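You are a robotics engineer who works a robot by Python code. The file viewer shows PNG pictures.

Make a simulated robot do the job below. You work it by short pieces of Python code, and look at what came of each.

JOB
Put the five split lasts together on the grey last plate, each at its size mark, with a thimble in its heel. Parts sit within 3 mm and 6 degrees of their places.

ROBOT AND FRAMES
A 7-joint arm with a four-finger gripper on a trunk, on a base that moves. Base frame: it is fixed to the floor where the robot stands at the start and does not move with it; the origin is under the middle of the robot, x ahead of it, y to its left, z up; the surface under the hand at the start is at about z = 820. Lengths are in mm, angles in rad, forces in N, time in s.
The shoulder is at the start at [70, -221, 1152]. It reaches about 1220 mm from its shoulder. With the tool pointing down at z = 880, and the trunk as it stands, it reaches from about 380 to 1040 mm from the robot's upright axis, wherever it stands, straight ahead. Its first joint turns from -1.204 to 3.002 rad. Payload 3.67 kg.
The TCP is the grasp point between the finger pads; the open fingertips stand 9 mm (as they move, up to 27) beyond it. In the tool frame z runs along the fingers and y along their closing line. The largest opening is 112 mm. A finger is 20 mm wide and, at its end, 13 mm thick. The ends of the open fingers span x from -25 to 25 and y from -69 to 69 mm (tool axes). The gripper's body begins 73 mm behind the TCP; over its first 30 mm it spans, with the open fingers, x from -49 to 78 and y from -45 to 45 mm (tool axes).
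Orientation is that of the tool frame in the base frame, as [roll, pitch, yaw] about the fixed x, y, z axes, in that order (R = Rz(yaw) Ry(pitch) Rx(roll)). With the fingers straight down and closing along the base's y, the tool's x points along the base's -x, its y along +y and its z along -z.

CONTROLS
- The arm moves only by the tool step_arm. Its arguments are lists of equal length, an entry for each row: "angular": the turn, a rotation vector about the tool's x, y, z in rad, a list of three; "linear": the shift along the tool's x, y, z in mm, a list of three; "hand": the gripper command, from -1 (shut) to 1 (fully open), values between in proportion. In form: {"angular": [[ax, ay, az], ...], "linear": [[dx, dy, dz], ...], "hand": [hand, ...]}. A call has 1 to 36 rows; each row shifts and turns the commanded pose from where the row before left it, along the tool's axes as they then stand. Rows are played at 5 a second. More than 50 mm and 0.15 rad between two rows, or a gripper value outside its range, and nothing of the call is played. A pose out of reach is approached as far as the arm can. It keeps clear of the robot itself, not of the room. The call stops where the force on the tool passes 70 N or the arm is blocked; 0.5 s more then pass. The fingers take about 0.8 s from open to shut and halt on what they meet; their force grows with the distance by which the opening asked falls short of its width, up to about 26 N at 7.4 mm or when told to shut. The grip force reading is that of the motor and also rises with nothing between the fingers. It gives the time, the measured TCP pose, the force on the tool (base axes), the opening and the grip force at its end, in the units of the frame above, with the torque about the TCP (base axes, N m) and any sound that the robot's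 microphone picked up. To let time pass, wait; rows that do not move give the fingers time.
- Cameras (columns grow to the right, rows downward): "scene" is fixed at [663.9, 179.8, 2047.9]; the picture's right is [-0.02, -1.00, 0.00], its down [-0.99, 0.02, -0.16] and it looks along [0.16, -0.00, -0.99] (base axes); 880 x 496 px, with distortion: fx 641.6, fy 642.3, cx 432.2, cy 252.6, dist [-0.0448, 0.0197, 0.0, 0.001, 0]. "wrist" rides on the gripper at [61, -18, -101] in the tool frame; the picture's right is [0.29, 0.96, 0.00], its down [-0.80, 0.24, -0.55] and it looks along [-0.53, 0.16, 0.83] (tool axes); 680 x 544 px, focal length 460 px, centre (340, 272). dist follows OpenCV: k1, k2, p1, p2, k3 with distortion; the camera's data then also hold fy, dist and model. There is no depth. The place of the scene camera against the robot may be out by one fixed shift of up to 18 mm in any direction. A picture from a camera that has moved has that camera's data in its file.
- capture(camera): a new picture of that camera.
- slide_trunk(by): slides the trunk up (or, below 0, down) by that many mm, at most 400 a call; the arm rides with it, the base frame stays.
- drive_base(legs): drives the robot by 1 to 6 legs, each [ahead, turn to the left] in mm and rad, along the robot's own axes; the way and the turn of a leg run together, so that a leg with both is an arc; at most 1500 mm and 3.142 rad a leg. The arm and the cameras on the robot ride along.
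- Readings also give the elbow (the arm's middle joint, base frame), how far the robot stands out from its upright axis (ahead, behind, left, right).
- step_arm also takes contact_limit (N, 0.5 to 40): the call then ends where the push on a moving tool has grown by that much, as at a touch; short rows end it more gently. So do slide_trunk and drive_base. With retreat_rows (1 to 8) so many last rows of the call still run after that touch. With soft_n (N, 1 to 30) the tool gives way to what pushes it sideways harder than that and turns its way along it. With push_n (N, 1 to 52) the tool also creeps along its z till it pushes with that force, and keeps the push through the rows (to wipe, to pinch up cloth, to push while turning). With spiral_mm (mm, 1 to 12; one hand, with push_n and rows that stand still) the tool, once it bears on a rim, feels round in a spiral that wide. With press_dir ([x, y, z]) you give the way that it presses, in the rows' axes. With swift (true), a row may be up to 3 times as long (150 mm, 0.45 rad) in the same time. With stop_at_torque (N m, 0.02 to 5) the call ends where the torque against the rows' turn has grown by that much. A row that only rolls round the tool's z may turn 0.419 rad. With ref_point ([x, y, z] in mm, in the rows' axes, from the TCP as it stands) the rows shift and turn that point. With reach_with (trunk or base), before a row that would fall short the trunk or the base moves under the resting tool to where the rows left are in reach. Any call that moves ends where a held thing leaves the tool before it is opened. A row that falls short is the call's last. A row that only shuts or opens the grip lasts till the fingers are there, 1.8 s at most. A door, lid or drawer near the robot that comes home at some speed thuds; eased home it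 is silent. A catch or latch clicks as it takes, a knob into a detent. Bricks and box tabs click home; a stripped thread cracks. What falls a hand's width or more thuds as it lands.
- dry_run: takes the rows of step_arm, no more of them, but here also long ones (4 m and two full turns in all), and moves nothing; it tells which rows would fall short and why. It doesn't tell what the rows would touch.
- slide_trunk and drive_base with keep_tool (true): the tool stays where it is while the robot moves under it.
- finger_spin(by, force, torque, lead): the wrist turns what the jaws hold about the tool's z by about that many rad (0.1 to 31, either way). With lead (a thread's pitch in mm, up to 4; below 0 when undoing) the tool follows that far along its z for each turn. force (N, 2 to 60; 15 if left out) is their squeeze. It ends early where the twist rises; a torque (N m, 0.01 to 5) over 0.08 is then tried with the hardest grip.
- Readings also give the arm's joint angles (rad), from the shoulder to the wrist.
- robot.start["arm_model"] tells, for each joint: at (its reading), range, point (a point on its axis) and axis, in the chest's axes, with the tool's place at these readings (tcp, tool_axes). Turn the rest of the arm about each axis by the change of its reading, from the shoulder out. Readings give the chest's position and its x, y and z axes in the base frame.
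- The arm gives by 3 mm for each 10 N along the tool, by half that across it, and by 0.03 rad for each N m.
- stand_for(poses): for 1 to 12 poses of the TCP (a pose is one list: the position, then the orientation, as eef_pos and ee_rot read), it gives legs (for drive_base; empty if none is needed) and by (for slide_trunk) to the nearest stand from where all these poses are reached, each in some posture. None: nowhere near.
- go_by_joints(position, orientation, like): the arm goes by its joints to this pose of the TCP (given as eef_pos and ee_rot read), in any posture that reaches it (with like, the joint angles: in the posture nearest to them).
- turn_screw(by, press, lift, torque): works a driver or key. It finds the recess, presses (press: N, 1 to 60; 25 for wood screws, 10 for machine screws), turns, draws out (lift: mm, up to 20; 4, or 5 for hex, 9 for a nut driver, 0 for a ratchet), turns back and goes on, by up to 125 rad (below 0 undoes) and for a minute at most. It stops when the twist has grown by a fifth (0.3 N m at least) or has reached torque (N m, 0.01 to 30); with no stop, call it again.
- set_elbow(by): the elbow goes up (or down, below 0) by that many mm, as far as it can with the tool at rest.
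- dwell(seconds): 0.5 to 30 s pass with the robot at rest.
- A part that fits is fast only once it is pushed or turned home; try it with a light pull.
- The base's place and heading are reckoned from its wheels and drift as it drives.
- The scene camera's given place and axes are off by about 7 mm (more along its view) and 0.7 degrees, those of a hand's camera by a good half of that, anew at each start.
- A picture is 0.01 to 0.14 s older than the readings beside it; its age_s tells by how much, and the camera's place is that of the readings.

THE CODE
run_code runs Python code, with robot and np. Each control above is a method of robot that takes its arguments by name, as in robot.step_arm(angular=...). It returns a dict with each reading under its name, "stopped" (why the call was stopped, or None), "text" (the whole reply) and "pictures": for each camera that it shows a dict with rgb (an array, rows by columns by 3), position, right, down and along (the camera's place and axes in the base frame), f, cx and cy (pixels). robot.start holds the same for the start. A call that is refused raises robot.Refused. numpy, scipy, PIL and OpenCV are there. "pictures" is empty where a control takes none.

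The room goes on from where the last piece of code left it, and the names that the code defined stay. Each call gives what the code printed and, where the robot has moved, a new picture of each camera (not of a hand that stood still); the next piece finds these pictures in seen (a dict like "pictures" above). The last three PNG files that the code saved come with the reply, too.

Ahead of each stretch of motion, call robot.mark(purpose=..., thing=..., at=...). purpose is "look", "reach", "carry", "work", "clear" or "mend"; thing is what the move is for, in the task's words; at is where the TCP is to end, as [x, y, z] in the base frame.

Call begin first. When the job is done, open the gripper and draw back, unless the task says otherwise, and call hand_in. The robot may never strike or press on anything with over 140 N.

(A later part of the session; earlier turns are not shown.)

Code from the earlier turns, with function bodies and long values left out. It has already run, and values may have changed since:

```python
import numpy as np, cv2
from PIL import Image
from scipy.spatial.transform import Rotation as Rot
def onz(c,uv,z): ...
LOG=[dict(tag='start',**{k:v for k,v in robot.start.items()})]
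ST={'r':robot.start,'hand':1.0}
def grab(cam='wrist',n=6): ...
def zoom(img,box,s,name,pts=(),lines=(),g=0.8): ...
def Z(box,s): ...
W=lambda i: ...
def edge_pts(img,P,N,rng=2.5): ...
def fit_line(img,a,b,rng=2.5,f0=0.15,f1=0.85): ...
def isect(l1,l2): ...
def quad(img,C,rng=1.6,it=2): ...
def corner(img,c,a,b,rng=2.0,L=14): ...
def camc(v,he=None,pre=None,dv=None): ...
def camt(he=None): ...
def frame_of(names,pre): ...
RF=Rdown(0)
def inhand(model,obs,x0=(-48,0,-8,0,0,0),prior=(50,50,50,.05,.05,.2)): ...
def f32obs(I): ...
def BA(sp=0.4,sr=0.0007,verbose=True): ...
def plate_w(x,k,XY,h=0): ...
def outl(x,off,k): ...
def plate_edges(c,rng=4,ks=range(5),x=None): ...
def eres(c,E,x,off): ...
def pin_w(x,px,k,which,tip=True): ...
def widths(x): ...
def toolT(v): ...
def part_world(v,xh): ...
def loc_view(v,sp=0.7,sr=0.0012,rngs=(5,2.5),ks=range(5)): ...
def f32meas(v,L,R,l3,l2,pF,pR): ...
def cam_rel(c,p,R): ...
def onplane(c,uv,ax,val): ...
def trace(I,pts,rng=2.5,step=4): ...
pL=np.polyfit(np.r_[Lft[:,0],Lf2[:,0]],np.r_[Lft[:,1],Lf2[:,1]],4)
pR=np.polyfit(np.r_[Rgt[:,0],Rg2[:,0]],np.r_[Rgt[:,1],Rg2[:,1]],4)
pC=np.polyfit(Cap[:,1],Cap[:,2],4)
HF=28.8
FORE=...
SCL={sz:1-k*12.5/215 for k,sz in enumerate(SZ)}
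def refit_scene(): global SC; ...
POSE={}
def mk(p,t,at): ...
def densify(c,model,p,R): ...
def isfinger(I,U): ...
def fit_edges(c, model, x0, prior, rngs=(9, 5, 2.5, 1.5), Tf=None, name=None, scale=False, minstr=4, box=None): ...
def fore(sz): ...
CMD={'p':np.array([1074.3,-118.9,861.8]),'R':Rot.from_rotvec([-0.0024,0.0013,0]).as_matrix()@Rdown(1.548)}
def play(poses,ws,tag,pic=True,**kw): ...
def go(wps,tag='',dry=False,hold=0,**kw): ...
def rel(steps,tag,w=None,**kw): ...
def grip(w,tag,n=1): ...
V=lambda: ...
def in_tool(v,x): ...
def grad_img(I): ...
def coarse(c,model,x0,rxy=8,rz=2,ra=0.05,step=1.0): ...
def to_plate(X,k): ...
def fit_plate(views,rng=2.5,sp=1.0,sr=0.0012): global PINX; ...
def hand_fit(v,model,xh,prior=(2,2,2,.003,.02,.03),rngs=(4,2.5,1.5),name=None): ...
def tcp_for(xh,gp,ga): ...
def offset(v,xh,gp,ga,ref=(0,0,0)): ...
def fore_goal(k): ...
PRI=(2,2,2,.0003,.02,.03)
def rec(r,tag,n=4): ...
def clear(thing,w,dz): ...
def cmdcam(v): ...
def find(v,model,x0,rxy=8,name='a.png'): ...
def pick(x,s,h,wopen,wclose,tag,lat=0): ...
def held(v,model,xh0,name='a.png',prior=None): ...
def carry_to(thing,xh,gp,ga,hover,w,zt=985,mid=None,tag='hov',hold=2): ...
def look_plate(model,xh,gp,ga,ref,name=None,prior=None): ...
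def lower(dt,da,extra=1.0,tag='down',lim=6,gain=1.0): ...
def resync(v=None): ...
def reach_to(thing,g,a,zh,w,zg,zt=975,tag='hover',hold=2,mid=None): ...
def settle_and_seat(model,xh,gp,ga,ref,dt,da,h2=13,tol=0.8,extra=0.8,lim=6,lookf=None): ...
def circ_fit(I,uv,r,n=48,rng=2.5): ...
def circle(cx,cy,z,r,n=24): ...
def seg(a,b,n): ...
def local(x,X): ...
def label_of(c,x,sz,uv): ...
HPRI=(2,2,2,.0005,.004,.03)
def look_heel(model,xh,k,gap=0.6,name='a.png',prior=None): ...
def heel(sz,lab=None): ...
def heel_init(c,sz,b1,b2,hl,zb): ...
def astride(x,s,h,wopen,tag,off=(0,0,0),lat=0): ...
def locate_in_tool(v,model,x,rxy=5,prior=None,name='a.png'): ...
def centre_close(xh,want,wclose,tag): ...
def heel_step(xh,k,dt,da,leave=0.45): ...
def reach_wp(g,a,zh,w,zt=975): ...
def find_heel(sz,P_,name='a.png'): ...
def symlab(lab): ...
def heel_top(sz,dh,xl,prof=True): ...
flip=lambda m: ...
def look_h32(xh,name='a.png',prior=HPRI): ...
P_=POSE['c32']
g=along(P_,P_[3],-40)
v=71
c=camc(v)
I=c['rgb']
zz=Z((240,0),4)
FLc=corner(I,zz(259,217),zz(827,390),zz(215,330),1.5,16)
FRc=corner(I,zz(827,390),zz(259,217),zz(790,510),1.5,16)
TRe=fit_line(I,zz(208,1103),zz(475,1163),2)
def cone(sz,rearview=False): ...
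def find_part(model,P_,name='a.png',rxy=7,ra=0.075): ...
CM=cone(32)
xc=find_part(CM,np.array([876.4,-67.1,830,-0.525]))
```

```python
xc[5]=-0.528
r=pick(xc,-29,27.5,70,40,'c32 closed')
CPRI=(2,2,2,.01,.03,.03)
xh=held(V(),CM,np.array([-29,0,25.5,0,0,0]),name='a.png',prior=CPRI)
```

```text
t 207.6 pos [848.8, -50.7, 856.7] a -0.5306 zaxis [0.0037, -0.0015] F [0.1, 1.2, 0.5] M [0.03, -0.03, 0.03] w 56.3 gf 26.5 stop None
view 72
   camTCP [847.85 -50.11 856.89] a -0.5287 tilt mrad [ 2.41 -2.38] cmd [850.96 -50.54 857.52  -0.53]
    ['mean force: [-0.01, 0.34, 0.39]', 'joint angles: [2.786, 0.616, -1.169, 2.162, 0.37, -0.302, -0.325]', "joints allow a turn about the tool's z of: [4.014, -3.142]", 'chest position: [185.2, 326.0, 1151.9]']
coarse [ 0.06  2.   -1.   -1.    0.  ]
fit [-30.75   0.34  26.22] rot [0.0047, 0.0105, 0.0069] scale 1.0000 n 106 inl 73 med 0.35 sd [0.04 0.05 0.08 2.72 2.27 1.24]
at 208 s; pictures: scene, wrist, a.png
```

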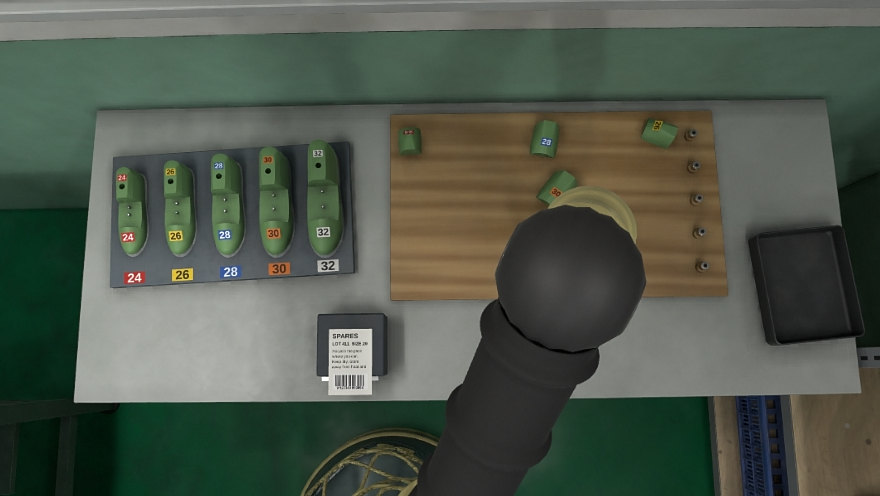

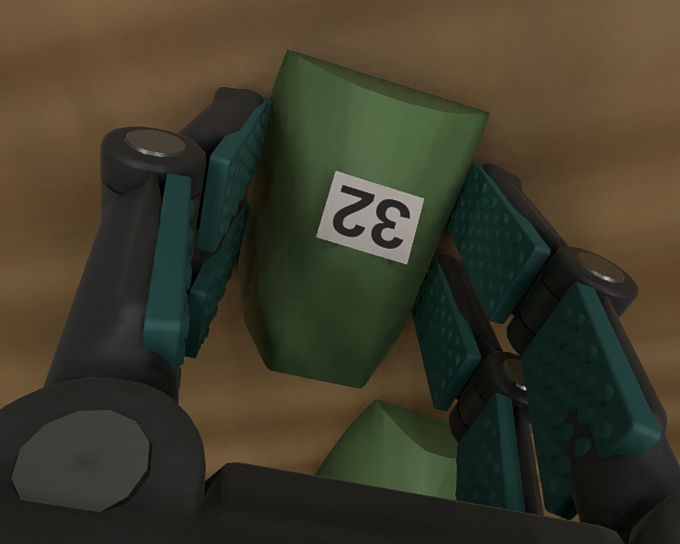

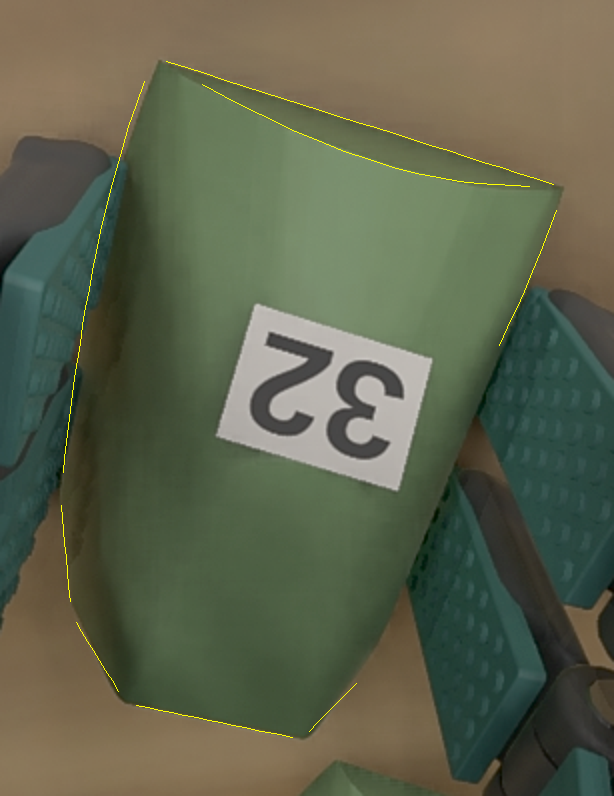

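```python
I=W(72)['rgb']; zoom(I,(230,280,420,400),6,'a.png',g=0.6); zoom(W(71)['rgb'],(255,200,400,300),8,'b.png',g=.6)
```

```text
at 208 s; pictures: a.png, b.png
```

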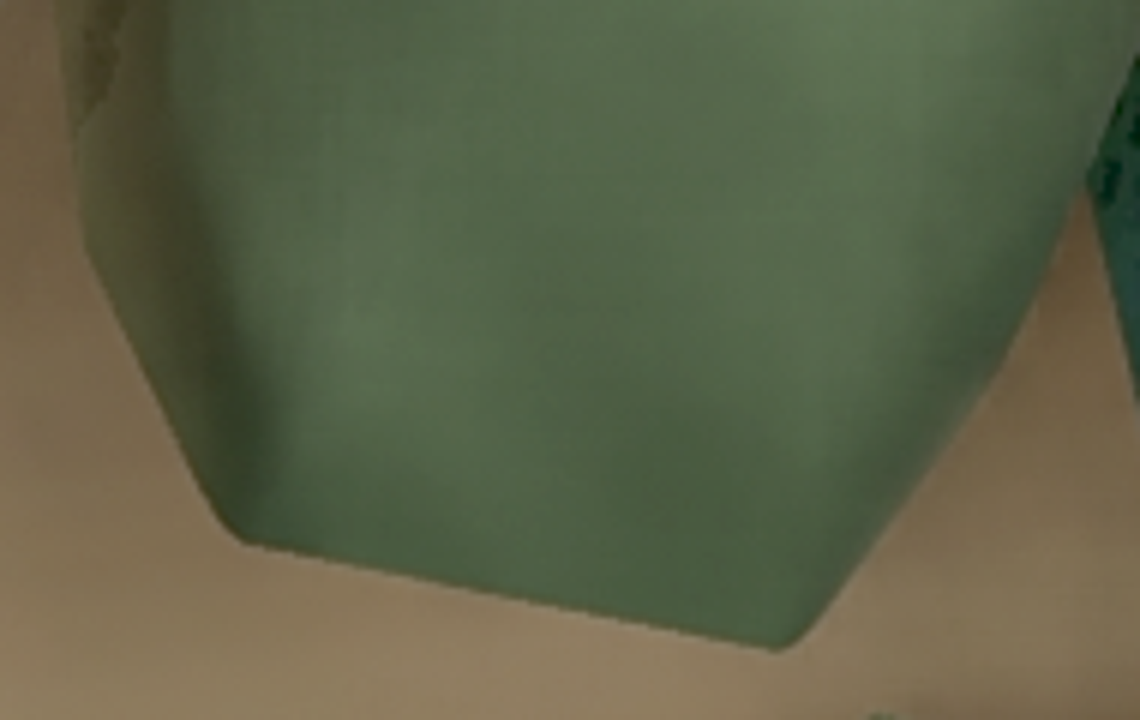

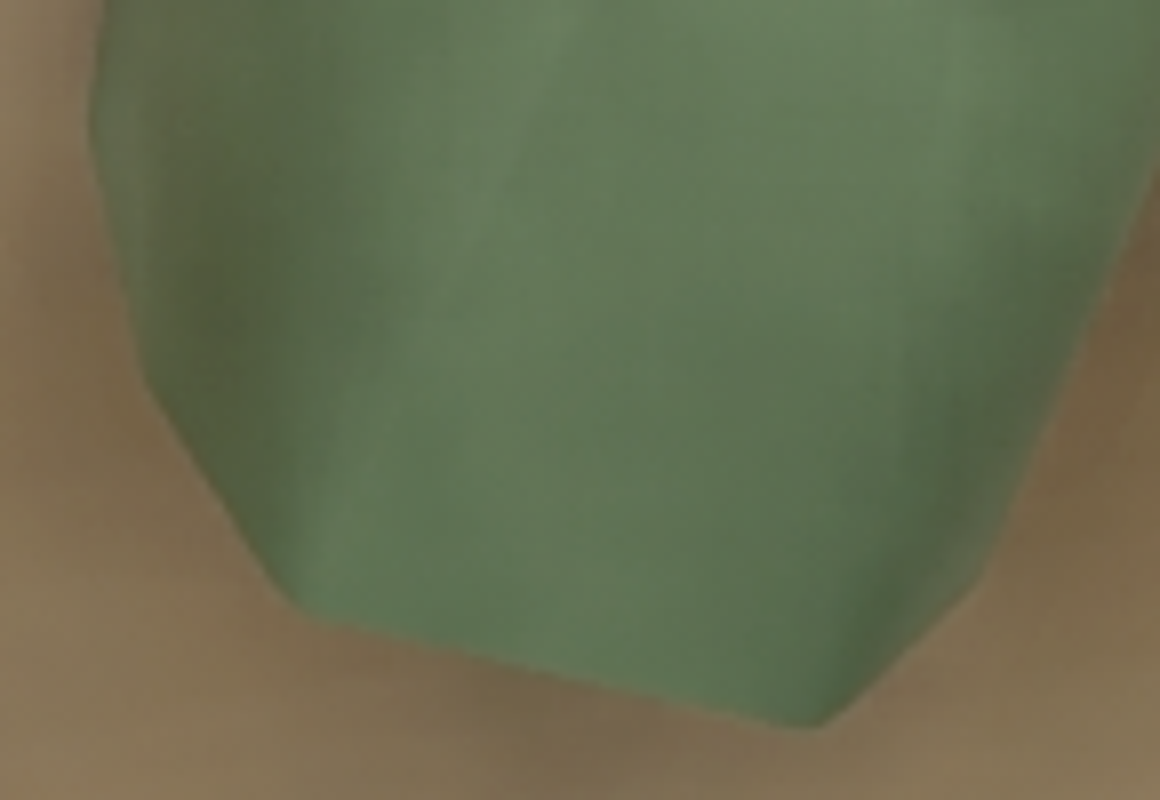

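```python
print(PRI,HPRI,CPRI,pC,pL,pR,RF,CMD,ST.keys())
Image.fromarray(W(71)['rgb']).save('a.png'); Image.fromarray(W(72)['rgb']).save('b.png'); Image.fromarray(grab('scene')['rgb']).save('c.png')
```

```text
(2, 2, 2, 0.0003, 0.02, 0.03) (2, 2, 2, 0.0005, 0.004, 0.03) (2, 2, 2, 0.01, 0.03, 0.03) [ 0.    0.   -0.03 -0.01 19.3 ] [  0.    -0.     0.     0.07 -28.34] [-0.   -0.   -0.   -0.08 28.07] [[-1.  0.  0.]
 [ 0.  1.  0.]
 [ 0.  0. -1.]] {'p': array([850.96, -50.54, 857.52]), 'R': array([[-0.86,  0.5 ,  0.  ],
       [ 0.5 ,  0.86,  0.  ],
       [ 0.  ,  0.  , -1.  ]])} dict_keys(['r', 'hand', 'a', 'w', 'cmd', 'nopic'])
at 208 s; pictures: a.png, b.png, c.png
```

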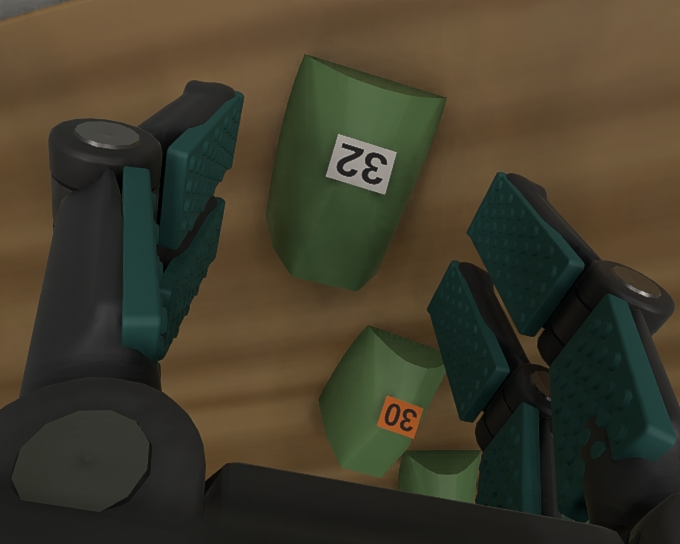

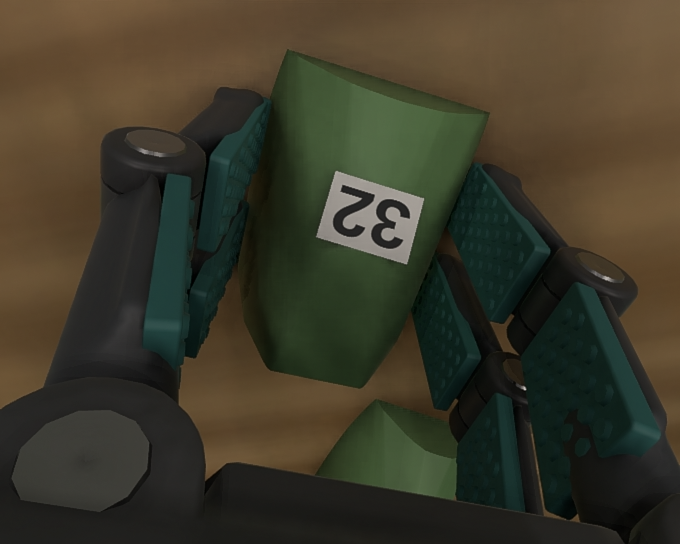

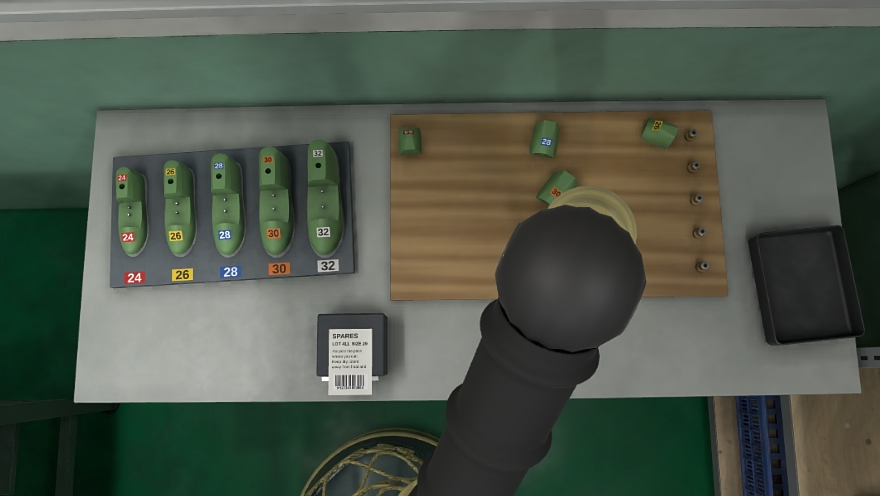

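```python
print([ (len(l),l[0].round(1),l[-1].round(1)) for l in FORE]); print(np.polyval(pL,[-67,-50,-30,-10,0]),np.polyval(pR,[-67,-50,-30,-10,0]))
print(FORE[2].round(1))
ct=dict(camt(),rgb=W(72)['rgb']); I=W(72)['rgb']
zoom(I,(230,30,510,180),4,'a.png',g=0.6); zoom(I,(225,270,425,410),5,'b.png',g=0.5)
print([ (i,L['tag']) for i,L in enumerate(LOG)][40:])
```

```text
[(26, array([  0. , -26.5,  28.8]), array([ 0. , 26.5, 28.8])), (26, array([-65. , -28. ,  28.8]), array([ -2. , -28.5,  28.8])), (26, array([-65. ,  28.8,  28.8]), array([-2. , 28.2, 28.8])), (18, array([-67.7, -22. ,  34.7]), array([-67.7,  22. ,  34.6]))]
[-27.69 -29.69 -29.94 -29.02 -28.34] [28.55 29.87 29.52 28.69 28.07]
[[-65.   28.8  28.8]
 [-62.5  29.2  28.8]
 [-60.   29.4  28.8]
 [-57.4  29.6  28.8]
 [-54.9  29.7  28.8]
 [-52.4  29.8  28.8]
 [-49.9  29.9  28.8]
 [-47.4  29.9  28.8]
 [-44.8  29.9  28.8]
 [-42.3  29.9  28.8]
 [-39.8  29.8  28.8]
 [-37.3  29.8  28.8]
 [-34.8  29.7  28.8]
 [-32.2  29.6  28.8]
 [-29.7  29.5  28.8]
 [-27.2  29.4  28.8]
 [-24.7  29.3  28.8]
 [-22.2  29.2  28.8]
 [-19.6  29.1  28.8]
 [-17.1  29.   28.8]
 [-14.6  28.9  28.8]
 [-12.1  28.8  28.8]
 [ -9.6  28.7  28.8]
 [ -7.   28.5  28.8]
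 [ -4.5  28.4  28.8]
 [ -2.   28.2  28.8]]
[(40, 'h24 closed'), (41, 'heel of last 24 hov'), (42, 'hov2'), (43, 'hov3'), (44, 'down'), (45, 'clear heel of last 24'), (46, 'heel of last 26 hover'), (47, 'h26 at'), (48, 'h26 closed'), (49, 'heel of last 26 hov'), (50, 'hov2'), (51, 'down'), (52, 'clear heel of last 26'), (53, 'heel of last 28 hover'), (54, 'h28 closed'), (55, 'heel of last 28 hov'), (56, 'hov2'), (57, 'down'), (58, 'clear heel of last 28'), (59, 'heel of last 30 hover'), (60, 'h30 closed'), (61, 'heel of last 30 hov'), (62, 'hov2'), (63, 'down'), (64, 'clear heel of last 30'), (65, 'heel of last 32 hover'), (66, 'h32 closed'), (67, 'h32 hov'), (68, 'hov2'), (69, 'down'), (70, 'clear heel of last 32'), (71, 'instep block of last 32 hover'), (72, 'c32 closed')]
at 208 s; pictures: a.png, b.png
```

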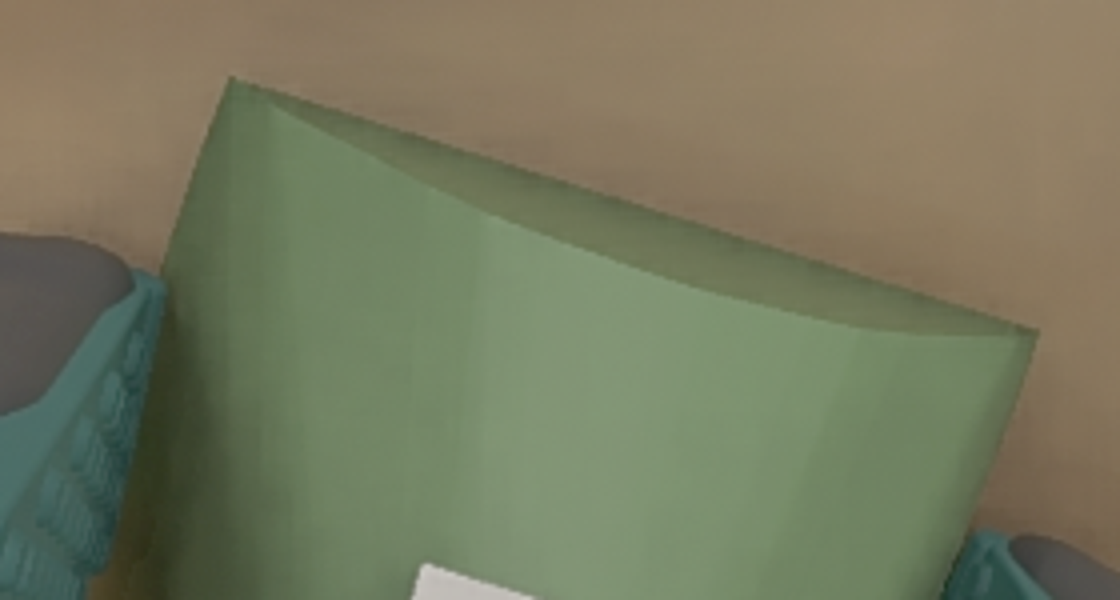

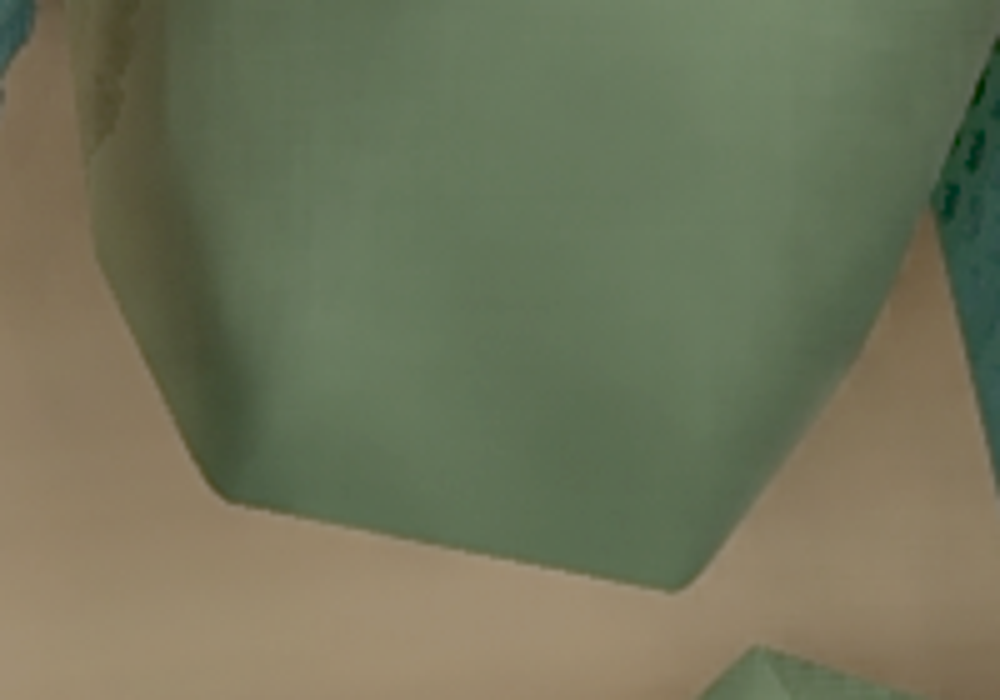

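```python
z1=Z((230,30),4); z2=Z((225,270),5)
FL=corner(I,z1(231,76),z1(600,192),z1(190,190)); FR=corner(I,z1(1040,331),z1(600,192),z1(990,470))
lt=fit_line(I,z2(230,501),z2(680,593)); ll=fit_line(I,z2(100,262),z2(212,482)); lr=fit_line(I,z2(860,355),z2(695,578))
TL=isect(lt,ll); TR=isect(lt,lr); print(FL,FR,TL,TR)
p,R=toolT(72); print(p,R[:,2])
def tl(uv,ax,val): return onplane(ct,uv,ax,val)[0]
for zb in (25.5,26.2,27,27.5):
    a,b=tl(FL,2,zb),tl(FR,2,zb); c_,d=tl(TL,2,zb-43.2),tl(TR,2,zb-43.2)
    print(zb,a,b,'w %.2f'%np.linalg.norm(a-b),'mid',(a+b)/2,'yaw %.4f'%np.arctan2(a[0]-b[0],b[1]-a[1]),'| top',c_,d,'w %.2f'%np.linalg.norm(c_-d),'mid',(c_+d)/2,'yaw %.4f'%np.arctan2(c_[0]-d[0],d[1]-c_[1]))
for v in (64,70): Image.fromarray(W(v)['rgb']).save({64:'a.png',70:'b.png'}[v])
```

```text
[286.83  48.84] [489.68 112.27] [266.85 369.54] [361.73 388.81]
[850.96 -50.54 857.52] [ 0. -0. -1.]
25.5 [ 36.02 -27.19  25.5 ] [36.59 28.46 25.5 ] w 55.65 mid [36.31  0.63 25.5 ] yaw -0.0103 | top [-30.52 -12.75 -17.7 ] [-30.35  12.53 -17.7 ] w 25.27 mid [-30.43  -0.11 -17.7 ] yaw -0.0068
26.2 [ 35.9  -27.23  26.2 ] [36.48 28.72 26.2 ] w 55.96 mid [36.19  0.75 26.2 ] yaw -0.0103 | top [-31.25 -12.69 -17.  ] [-31.08  12.8  -17.  ] w 25.49 mid [-31.16   0.06 -17.  ] yaw -0.0068
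27 [ 35.77 -27.28  27.  ] [36.36 29.03 27.  ] w 56.31 mid [36.06  0.87 27.  ] yaw -0.0103 | top [-32.09 -12.62 -16.2 ] [-31.91  13.11 -16.2 ] w 25.73 mid [-32.     0.24 -16.2 ] yaw -0.0068
27.5 [ 35.69 -27.31  27.5 ] [36.28 29.22 27.5 ] w 56.53 mid [35.98  0.95 27.5 ] yaw -0.0103 | top [-32.61 -12.58 -15.7 ] [-32.44  13.3  -15.7 ] w 25.88 mid [-32.52   0.36 -15.7 ] yaw -0.0068
Traceback (most recent call last):
  File "code117", line 11, in <module>
    for v in (64,70): Image.fromarray(W(v)['rgb']).save({64:'a.png',70:'b.png'}[v])
                                      ~^^^
  File "code11", line 23, in <lambda>
    W=lambda i:LOG[i]['pictures']['wrist']
               ~~~~~~~~~~~~~~~~~~^^^^^^^^^
KeyError: 'wrist'
at 208 s; pictures: none, as the robot has not moved
```

```python
for v,n in ((63,'a.png'),(69,'b.png'),(61,'c.png')): Image.fromarray(W(v)['rgb']).resize((1020,816),Image.BICUBIC).save(n)
```

```text
at 208 s; pictures: a.png, b.png, c.png
```

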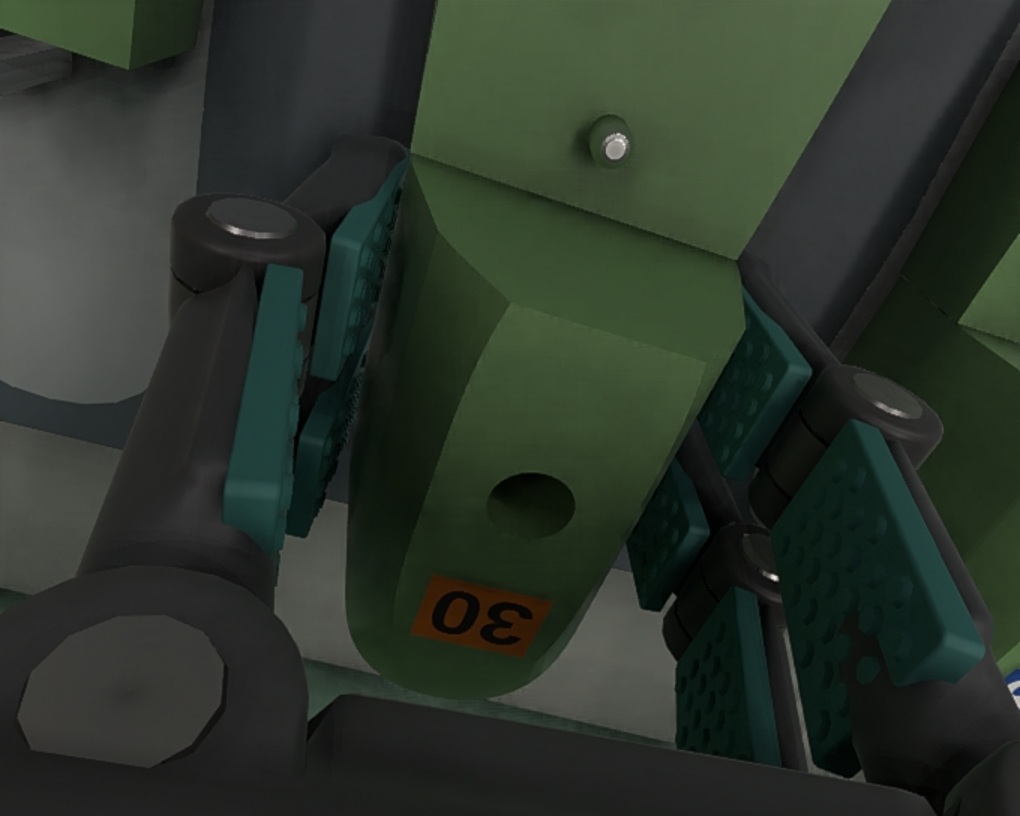

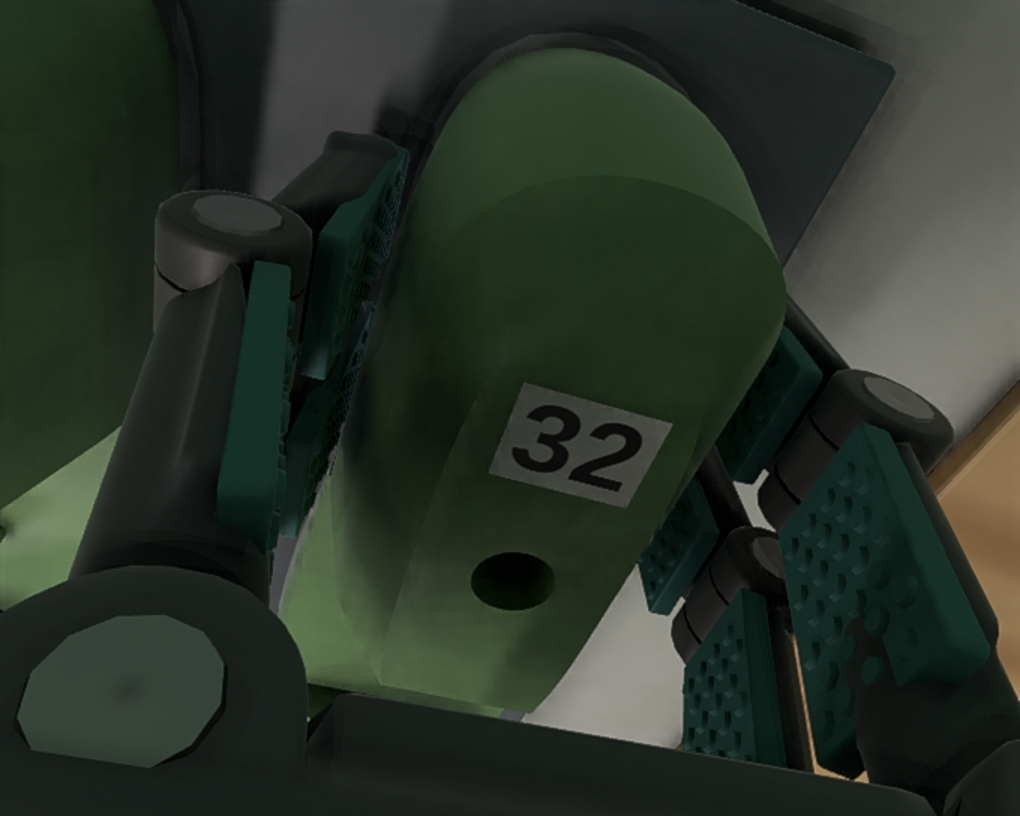

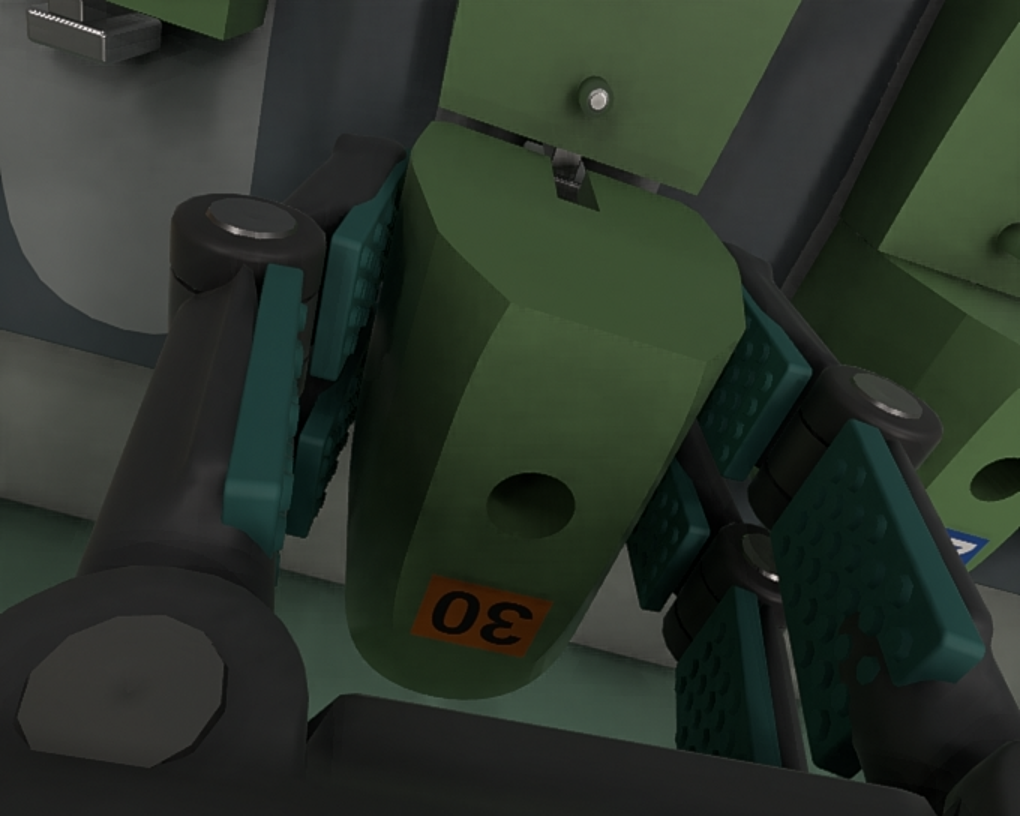

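```python
xh=np.array([-31.1,0.15,26.2,0,0,0.0085]); Rh=RF.T@Rot.from_rotvec(xh[3:]).as_matrix()
cp=dict(position=Rh.T@(ct['position']-xh[:3]),right=Rh.T@ct['right'],down=Rh.T@ct['down'],along=Rh.T@ct['along'],f=ct['f'],cx=ct['cx'],cy=ct['cy'],rgb=I)
print(onz(cp,FL,0),onz(cp,FR,0),onplane(cp,TL,0,0),onplane(cp,TR,0,0))
def trace(pts,n,rng=2):
    pts=np.array(pts,float); d=np.r_[0,np.cumsum(np.linalg.norm(np.diff(pts,axis=0),axis=1))]; t=np.linspace(0,d[-1],n)
    P=np.c_[np.interp(t,d,pts[:,0]),np.interp(t,d,pts[:,1])]; T=np.gradient(P,axis=0); T/=np.linalg.norm(T,axis=1)[:,None]
    Q,g=edge_pts(I,P,np.c_[-T[:,1],T[:,0]],rng); return Q
arc=onplane(cp,trace([z1(*q) for q in [(280,108),(400,172),(490,217),(600,258),(730,300),(860,328),(960,337)]],18),0,-67.3); print(arc.round(2))
sl=onplane(cp,trace([z2(105,272),z2(205,470)],8),0,0); sr=onplane(cp,trace([z2(850,368),z2(705,565)],8),0,0); print(sl.round(2),sr.round(2))
le=onz(cp,trace([z1(226,90),z1(190,190),z1(168,258)],8),0); print(le.round(2))
re=onz(cp,trace([z1(1036,345),z1(1010,425),z1(975,520)],8),0); print(re.round(2))
sl2=onplane(cp,trace([z2(70,40),z2(92,230)],8),0,0); print(sl2.round(2))
```

```text
[[-67.23 -26.81   0.  ]] [[-67.34  29.15   0.  ]] [[  0.   -12.84  43.24]] [[ 0.   12.62 43.28]]
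[[-67.3  -23.13   5.5 ]
 [-67.3  -20.64   8.  ]
 [-67.3  -18.21  10.29]
 [-67.3  -15.86  12.67]
 [-67.3  -13.55  14.64]
 [-67.3  -11.29  16.46]
 [-67.3   -9.02  17.77]
 [-67.3   -6.69  18.35]
 [-67.3   -4.37  19.01]
 [-67.3   -2.06  19.62]
 [-67.3    0.3   19.99]
 [-67.3    2.75  19.87]
 [-67.3    5.31  19.33]
 [-67.3    7.96  18.57]
 [-67.3   10.64  17.94]
 [-67.3   13.6   16.36]
 [-67.3   16.89  13.87]
 [-67.3   20.69  10.02]]
[[  0.   -21.02  28.13]
 [  0.   -19.91  30.2 ]
 [  0.   -18.83  32.23]
 [  0.   -17.77  34.2 ]
 [  0.   -16.7   36.09]
 [  0.   -15.69  37.98]
 [  0.   -14.7   39.83]
 [  0.   -13.65  41.53]] [[ 0.   24.08 22.2 ]
 [ 0.   22.52 25.23]
 [ 0.   20.92 28.06]
 [ 0.   19.44 30.83]
 [ 0.   17.98 33.48]
 [ 0.   16.58 36.04]
 [-0.   15.23 38.5 ]
 [ 0.   13.91 40.87]]
[[-66.46 -26.96   0.  ]
 [-64.95 -27.2    0.  ]
 [-63.43 -27.48   0.  ]
 [-61.89 -27.76   0.  ]
 [-60.32 -27.97   0.  ]
 [-58.73 -28.17   0.  ]
 [-57.12 -28.41   0.  ]
 [-55.49 -28.58   0.  ]]
[[-66.39  29.27   0.  ]
 [-64.7   29.55   0.  ]
 [-62.98  29.75   0.  ]
 [-61.24  29.9    0.  ]
 [-59.48  30.08  -0.  ]
 [-57.69  30.14   0.  ]
 [-55.88  30.22   0.  ]
 [-54.04  30.25   0.  ]]
[[  0.   -26.73   7.39]
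 [  0.   -26.17  10.17]
 [  0.   -25.39  12.73]
 [  0.   -24.69  15.25]
 [  0.   -24.11  17.75]
 [  0.   -23.49  20.16]
 [  0.   -22.72  22.4 ]
 [  0.   -22.28  24.76]]
at 208 s; pictures: none, as the robot has not moved
```

```python
CONE=[seg((-67.24,-25.3,0),(-67.33,27.6,0),22),arc,le,re,seg((0,-11.3,43.25),(0,11.1,43.27),14),sl,sr,sl2]
def cone(sz): return [l*SCL[sz] for l in CONE]
CM=cone(32); xh=hand_fit(72,CM,xh,(2,2,2,.002,.004,.03),name='b.png')
SEAT={32:(995.0,387.5,0.022),30:(991.2,480.9,0.028),28:(987.2,574.2,0.038),26:(983.9,667.4,0.029),24:(980.5,760.8,0.040)}
def cone_goal(sz): x,y,a=SEAT[sz]; return np.array([x,y,840.3+HF*SCL[sz]]),a
gp,ga=cone_goal(32); ST['agoal']=0
r=carry_to('instep block of last 32',xh,gp+[-4.5,0,0],ga,27,40,zt=965)
Image.fromarray(W(V())['rgb']).resize((1360,1088),Image.BICUBIC).save('a.png')
```

```text
fit [-31.06   0.14  26.22] rot [-0.0002, 0.0013, 0.0084] scale 1.0000 n 94 inl 94 med 0.04 sd [0.03 0.04 0.06 1.58 1.55 0.88]
t 211.4 pos [957.5, 387.4, 921.9] a 0.0146 zaxis [-0.0, 0.0026] F [-0.2, 0.2, -0.9] M [0.04, -0.02, -0.01] w 56.3 gf 25.6 stop None
view 73
   camTCP [955.49 386.61 921.26] a 0.0156 tilt mrad [-1.12  1.61] cmd [959.45 386.94 922.32   0.01]
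    ['mean force: [0.58, 0.33, -1.5]', 'joint angles: [2.475, 0.089, -0.489, 2.014, 0.464, -0.539, -0.119]', "joints allow a turn about the tool's z of: [3.665, -4.189]", 'chest position: [184.7, 326.4, 1152.4]']
at 211 s; pictures: scene, wrist, b.png, a.png
```

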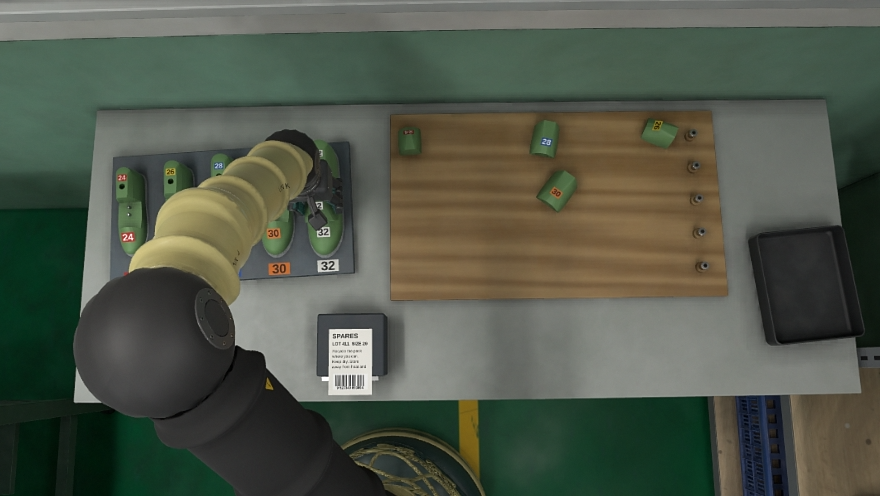

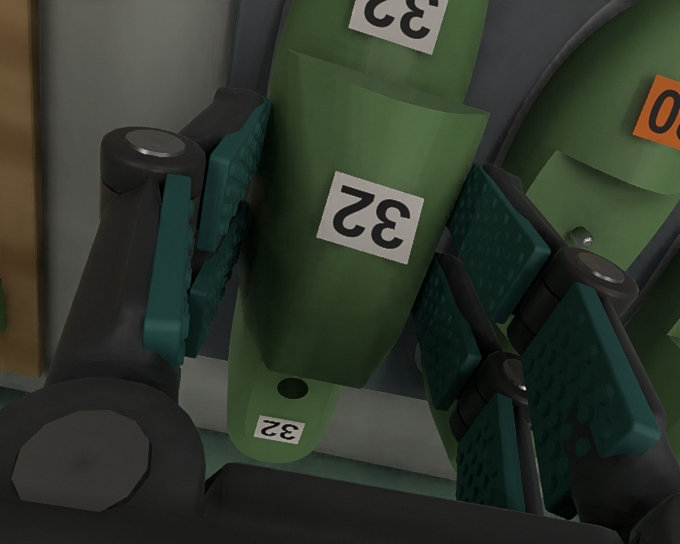

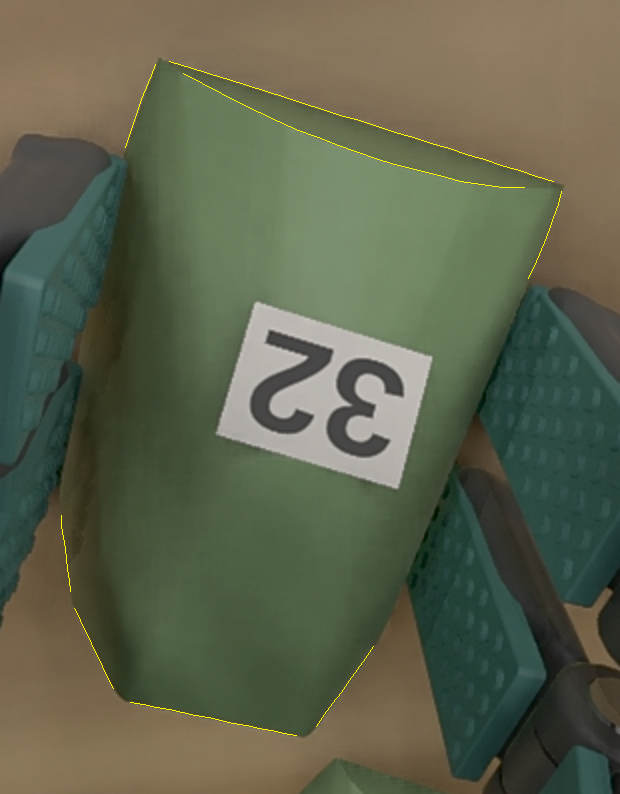

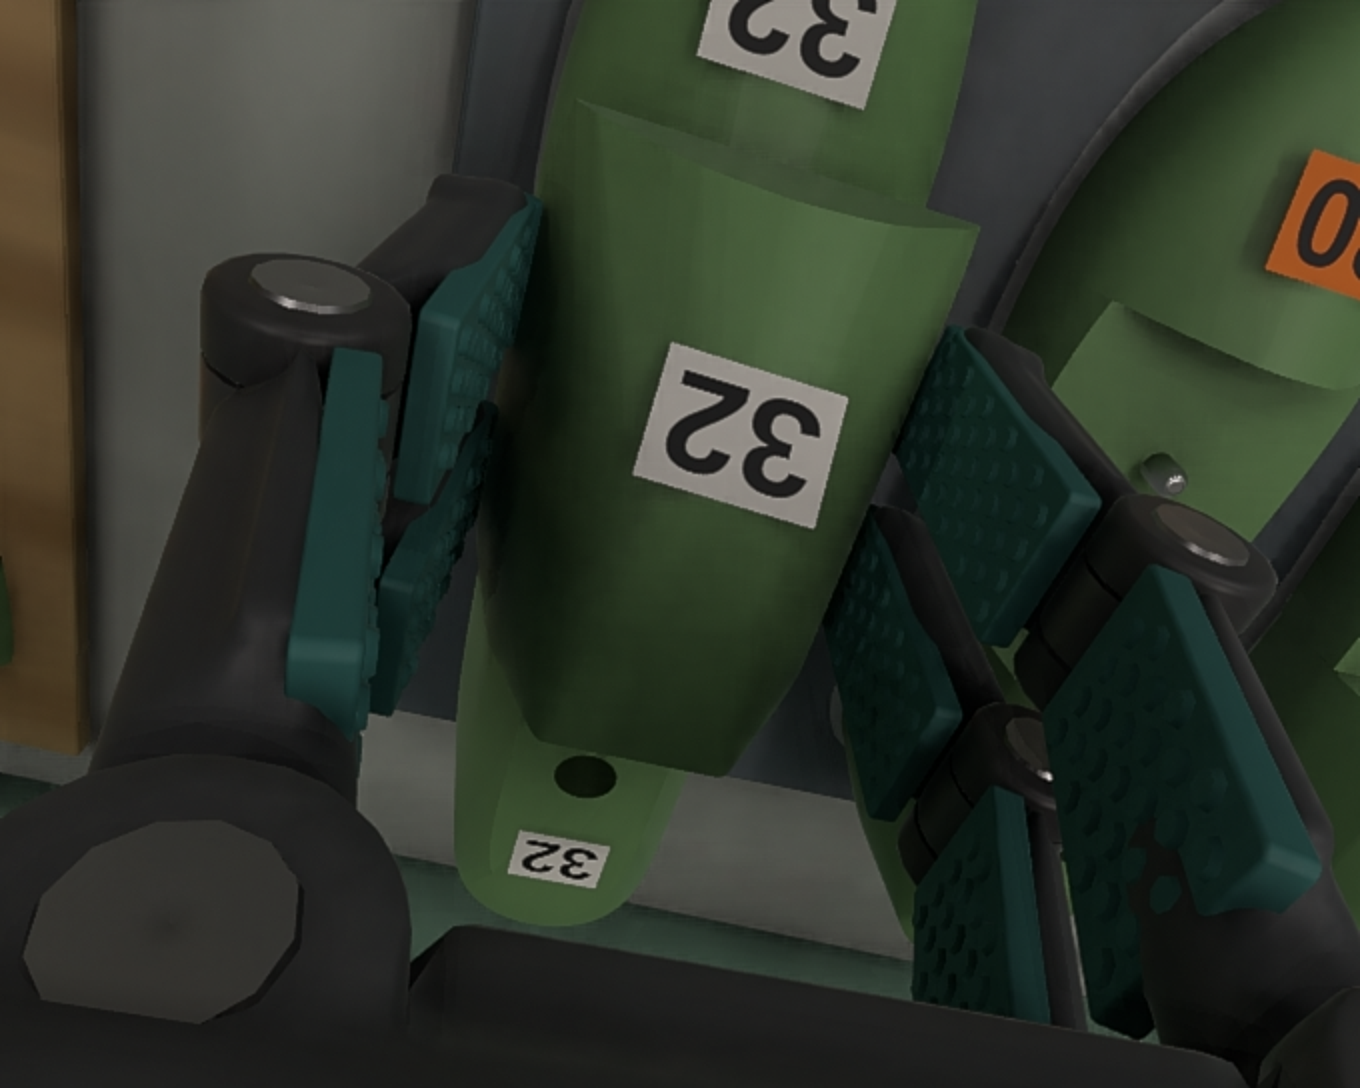

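```python
vs=[i for i,L in enumerate(LOG) if 'wrist' in L['pictures'] and i<39]
print([(i,LOG[i]['tag']) for i in vs])
from PIL import ImageDraw
def sheet(vs,name,cols=6,s=0.4):
    w,h=int(680*s),int(544*s); im=Image.new('RGB',(cols*w,h*((len(vs)+cols-1)//cols)))
    for j,v in enumerate(vs):
        t=Image.fromarray(W(v)['rgb']).resize((w,h)); ImageDraw.Draw(t).text((4,4),str(v),fill=(255,255,0)); im.paste(t,((j%cols)*w,(j//cols)*h))
    im.save(name)
sheet(vs,'a.png')
```

```text
[(0, 'start'), (1, 'pre1'), (2, 'drove'), (3, 'f32 pre'), (4, 'f32 at'), (5, 'f32 closed'), (6, 'f32 way'), (7, 'f32 hover'), (8, 'f32 down'), (9, 'f32 shift'), (10, 'f32 spiral'), (11, 'f32 open'), (12, 'f28 hover'), (13, 'f28 at'), (14, 'f28 closed'), (15, 'f28 way'), (16, 'f28 hov'), (17, 'f28 hov2'), (18, 'f28 down'), (20, 'f30 hover'), (21, 'f30 closed'), (22, 'forepart of last 30 hov'), (23, 'f30 hov2'), (24, 'down'), (26, 'forepart of last 26 hover'), (27, 'f26 closed'), (28, 'forepart of last 26 hov'), (29, 'hov2'), (30, 'hov3'), (31, 'down'), (33, 'forepart of last 24 hover'), (34, 'f24 closed'), (35, 'forepart of last 24 hov'), (36, 'hov2'), (37, 'down')]
at 211 s; pictures: a.png
```

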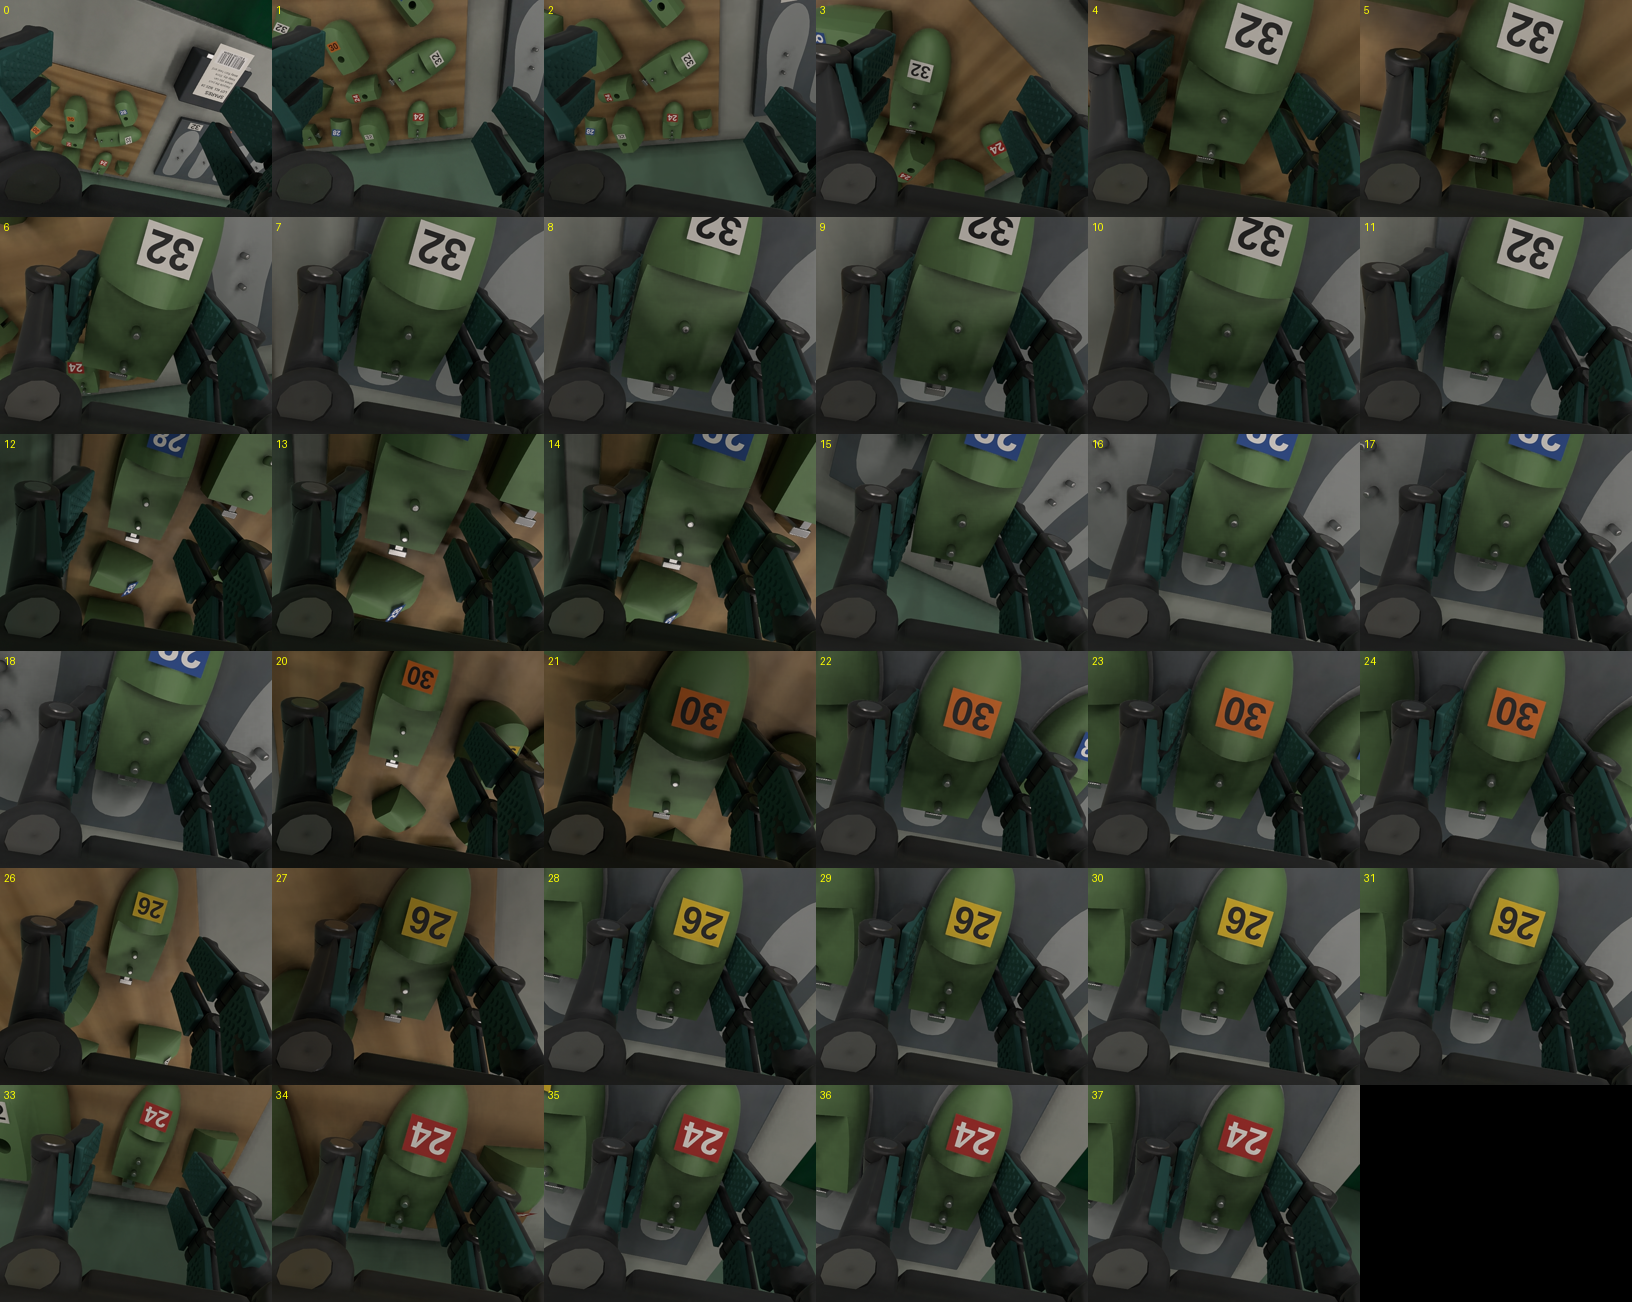

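```python
def cam_in(c,x):
    R=Rot.from_euler('xyz',x[3:6]).as_matrix(); return dict(position=R.T@(c['position']-x[:3]),right=R.T@c['right'],down=R.T@c['down'],along=R.T@c['along'],f=c['f'],cx=c['cx'],cy=c['cy'],rgb=c['rgb'])
def sh(v,X,Y):
    j=vs.index(v); return np.array([(X-(j%6)*272)/0.4,(Y-(j//6)*217)/0.4])
LP={3:[(912,61),(934,66),(930,84),(907,79)],4:[(1237,5),(1292,20),(1277,64),(1226,49)],11:[(1509,220),(1562,236),(1547,279),(1498,264)],
 20:[(407,660),(438,668),(430,693),(402,686)],21:[(683,687),(729,700),(717,738),(671,725)],
 26:[(139,891),(168,899),(161,923),(132,916)],27:[(412,897),(457,911),(445,948),(402,936)],
 33:[(147,1101),(173,1108),(166,1132),(140,1125)],34:[(412,1112),(457,1124),(445,1162),(402,1150)]}
LQ={}
for v,q in LP.items():
    LQ[v]=quad(W(v)['rgb'],quad(W(v)['rgb'],[sh(v,*p_) for p_ in q],4,2),1.6,2); print(v,LQ[v].round(1).tolist())
print({k:v for k,v in POSE.items()})
```

```text
3 [[236.3, 148.3], [294.0, 163.8], [283.9, 206.4], [227.3, 191.7]]
4 [[374.0, 6.2], [510.9, 54.5], [473.4, 161.4], [341.6, 119.4]]
11 [[371.9, 2.8], [507.9, 48.5], [472.5, 154.8], [341.4, 114.7]]
20 [[340.3, 21.8], [417.2, 48.2], [398.6, 109.0], [323.3, 84.7]]
21 [[342.6, 90.0], [465.2, 127.0], [435.6, 219.0], [317.4, 186.5]]
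26 [[345.4, 58.4], [419.4, 81.4], [402.4, 139.1], [330.0, 117.9]]
27 [[347.5, 72.9], [464.2, 109.8], [435.4, 198.4], [322.6, 165.7]]
33 [[365.1, 40.1], [431.8, 66.5], [413.1, 118.8], [347.0, 94.7]]
34 [[349.7, 70.8], [463.3, 108.8], [434.2, 194.9], [323.9, 161.3]]
{'f28': array([1079.14, -104.94,  830.  ,    1.54]), 'f30': array([1004.67, -152.79,  830.  ,    1.55]), 'f26': array([ 848.54, -188.06,  830.  ,    1.02]), 'f24': array([1122.85,  140.89,  830.  ,   -0.14]), 'h24': array([973.86,  80.69, 830.  ,  -1.67]), 'h26': array([ 912.9 , -166.91,  830.  ,   -1.39]), 'h28': array([854.63, 182.41, 830.  ,  -2.68]), 'h30': array([916.63,  52.34, 830.  ,  -2.94]), 'h32': array([1107.75,   46.82,  830.  ,   -3.14]), 'c32': array([876.44, -67.09, 830.  ,  -0.54]), 'c30': array([1001.94,  -80.2 ,  830.  ,   -0.67]), 'c28': array([1108.38,  -49.55,  830.  ,   -0.22]), 'c26': array([1076.63, -292.51,  830.  ,   -2.07])}
at 211 s; pictures: none, as the robot has not moved
```

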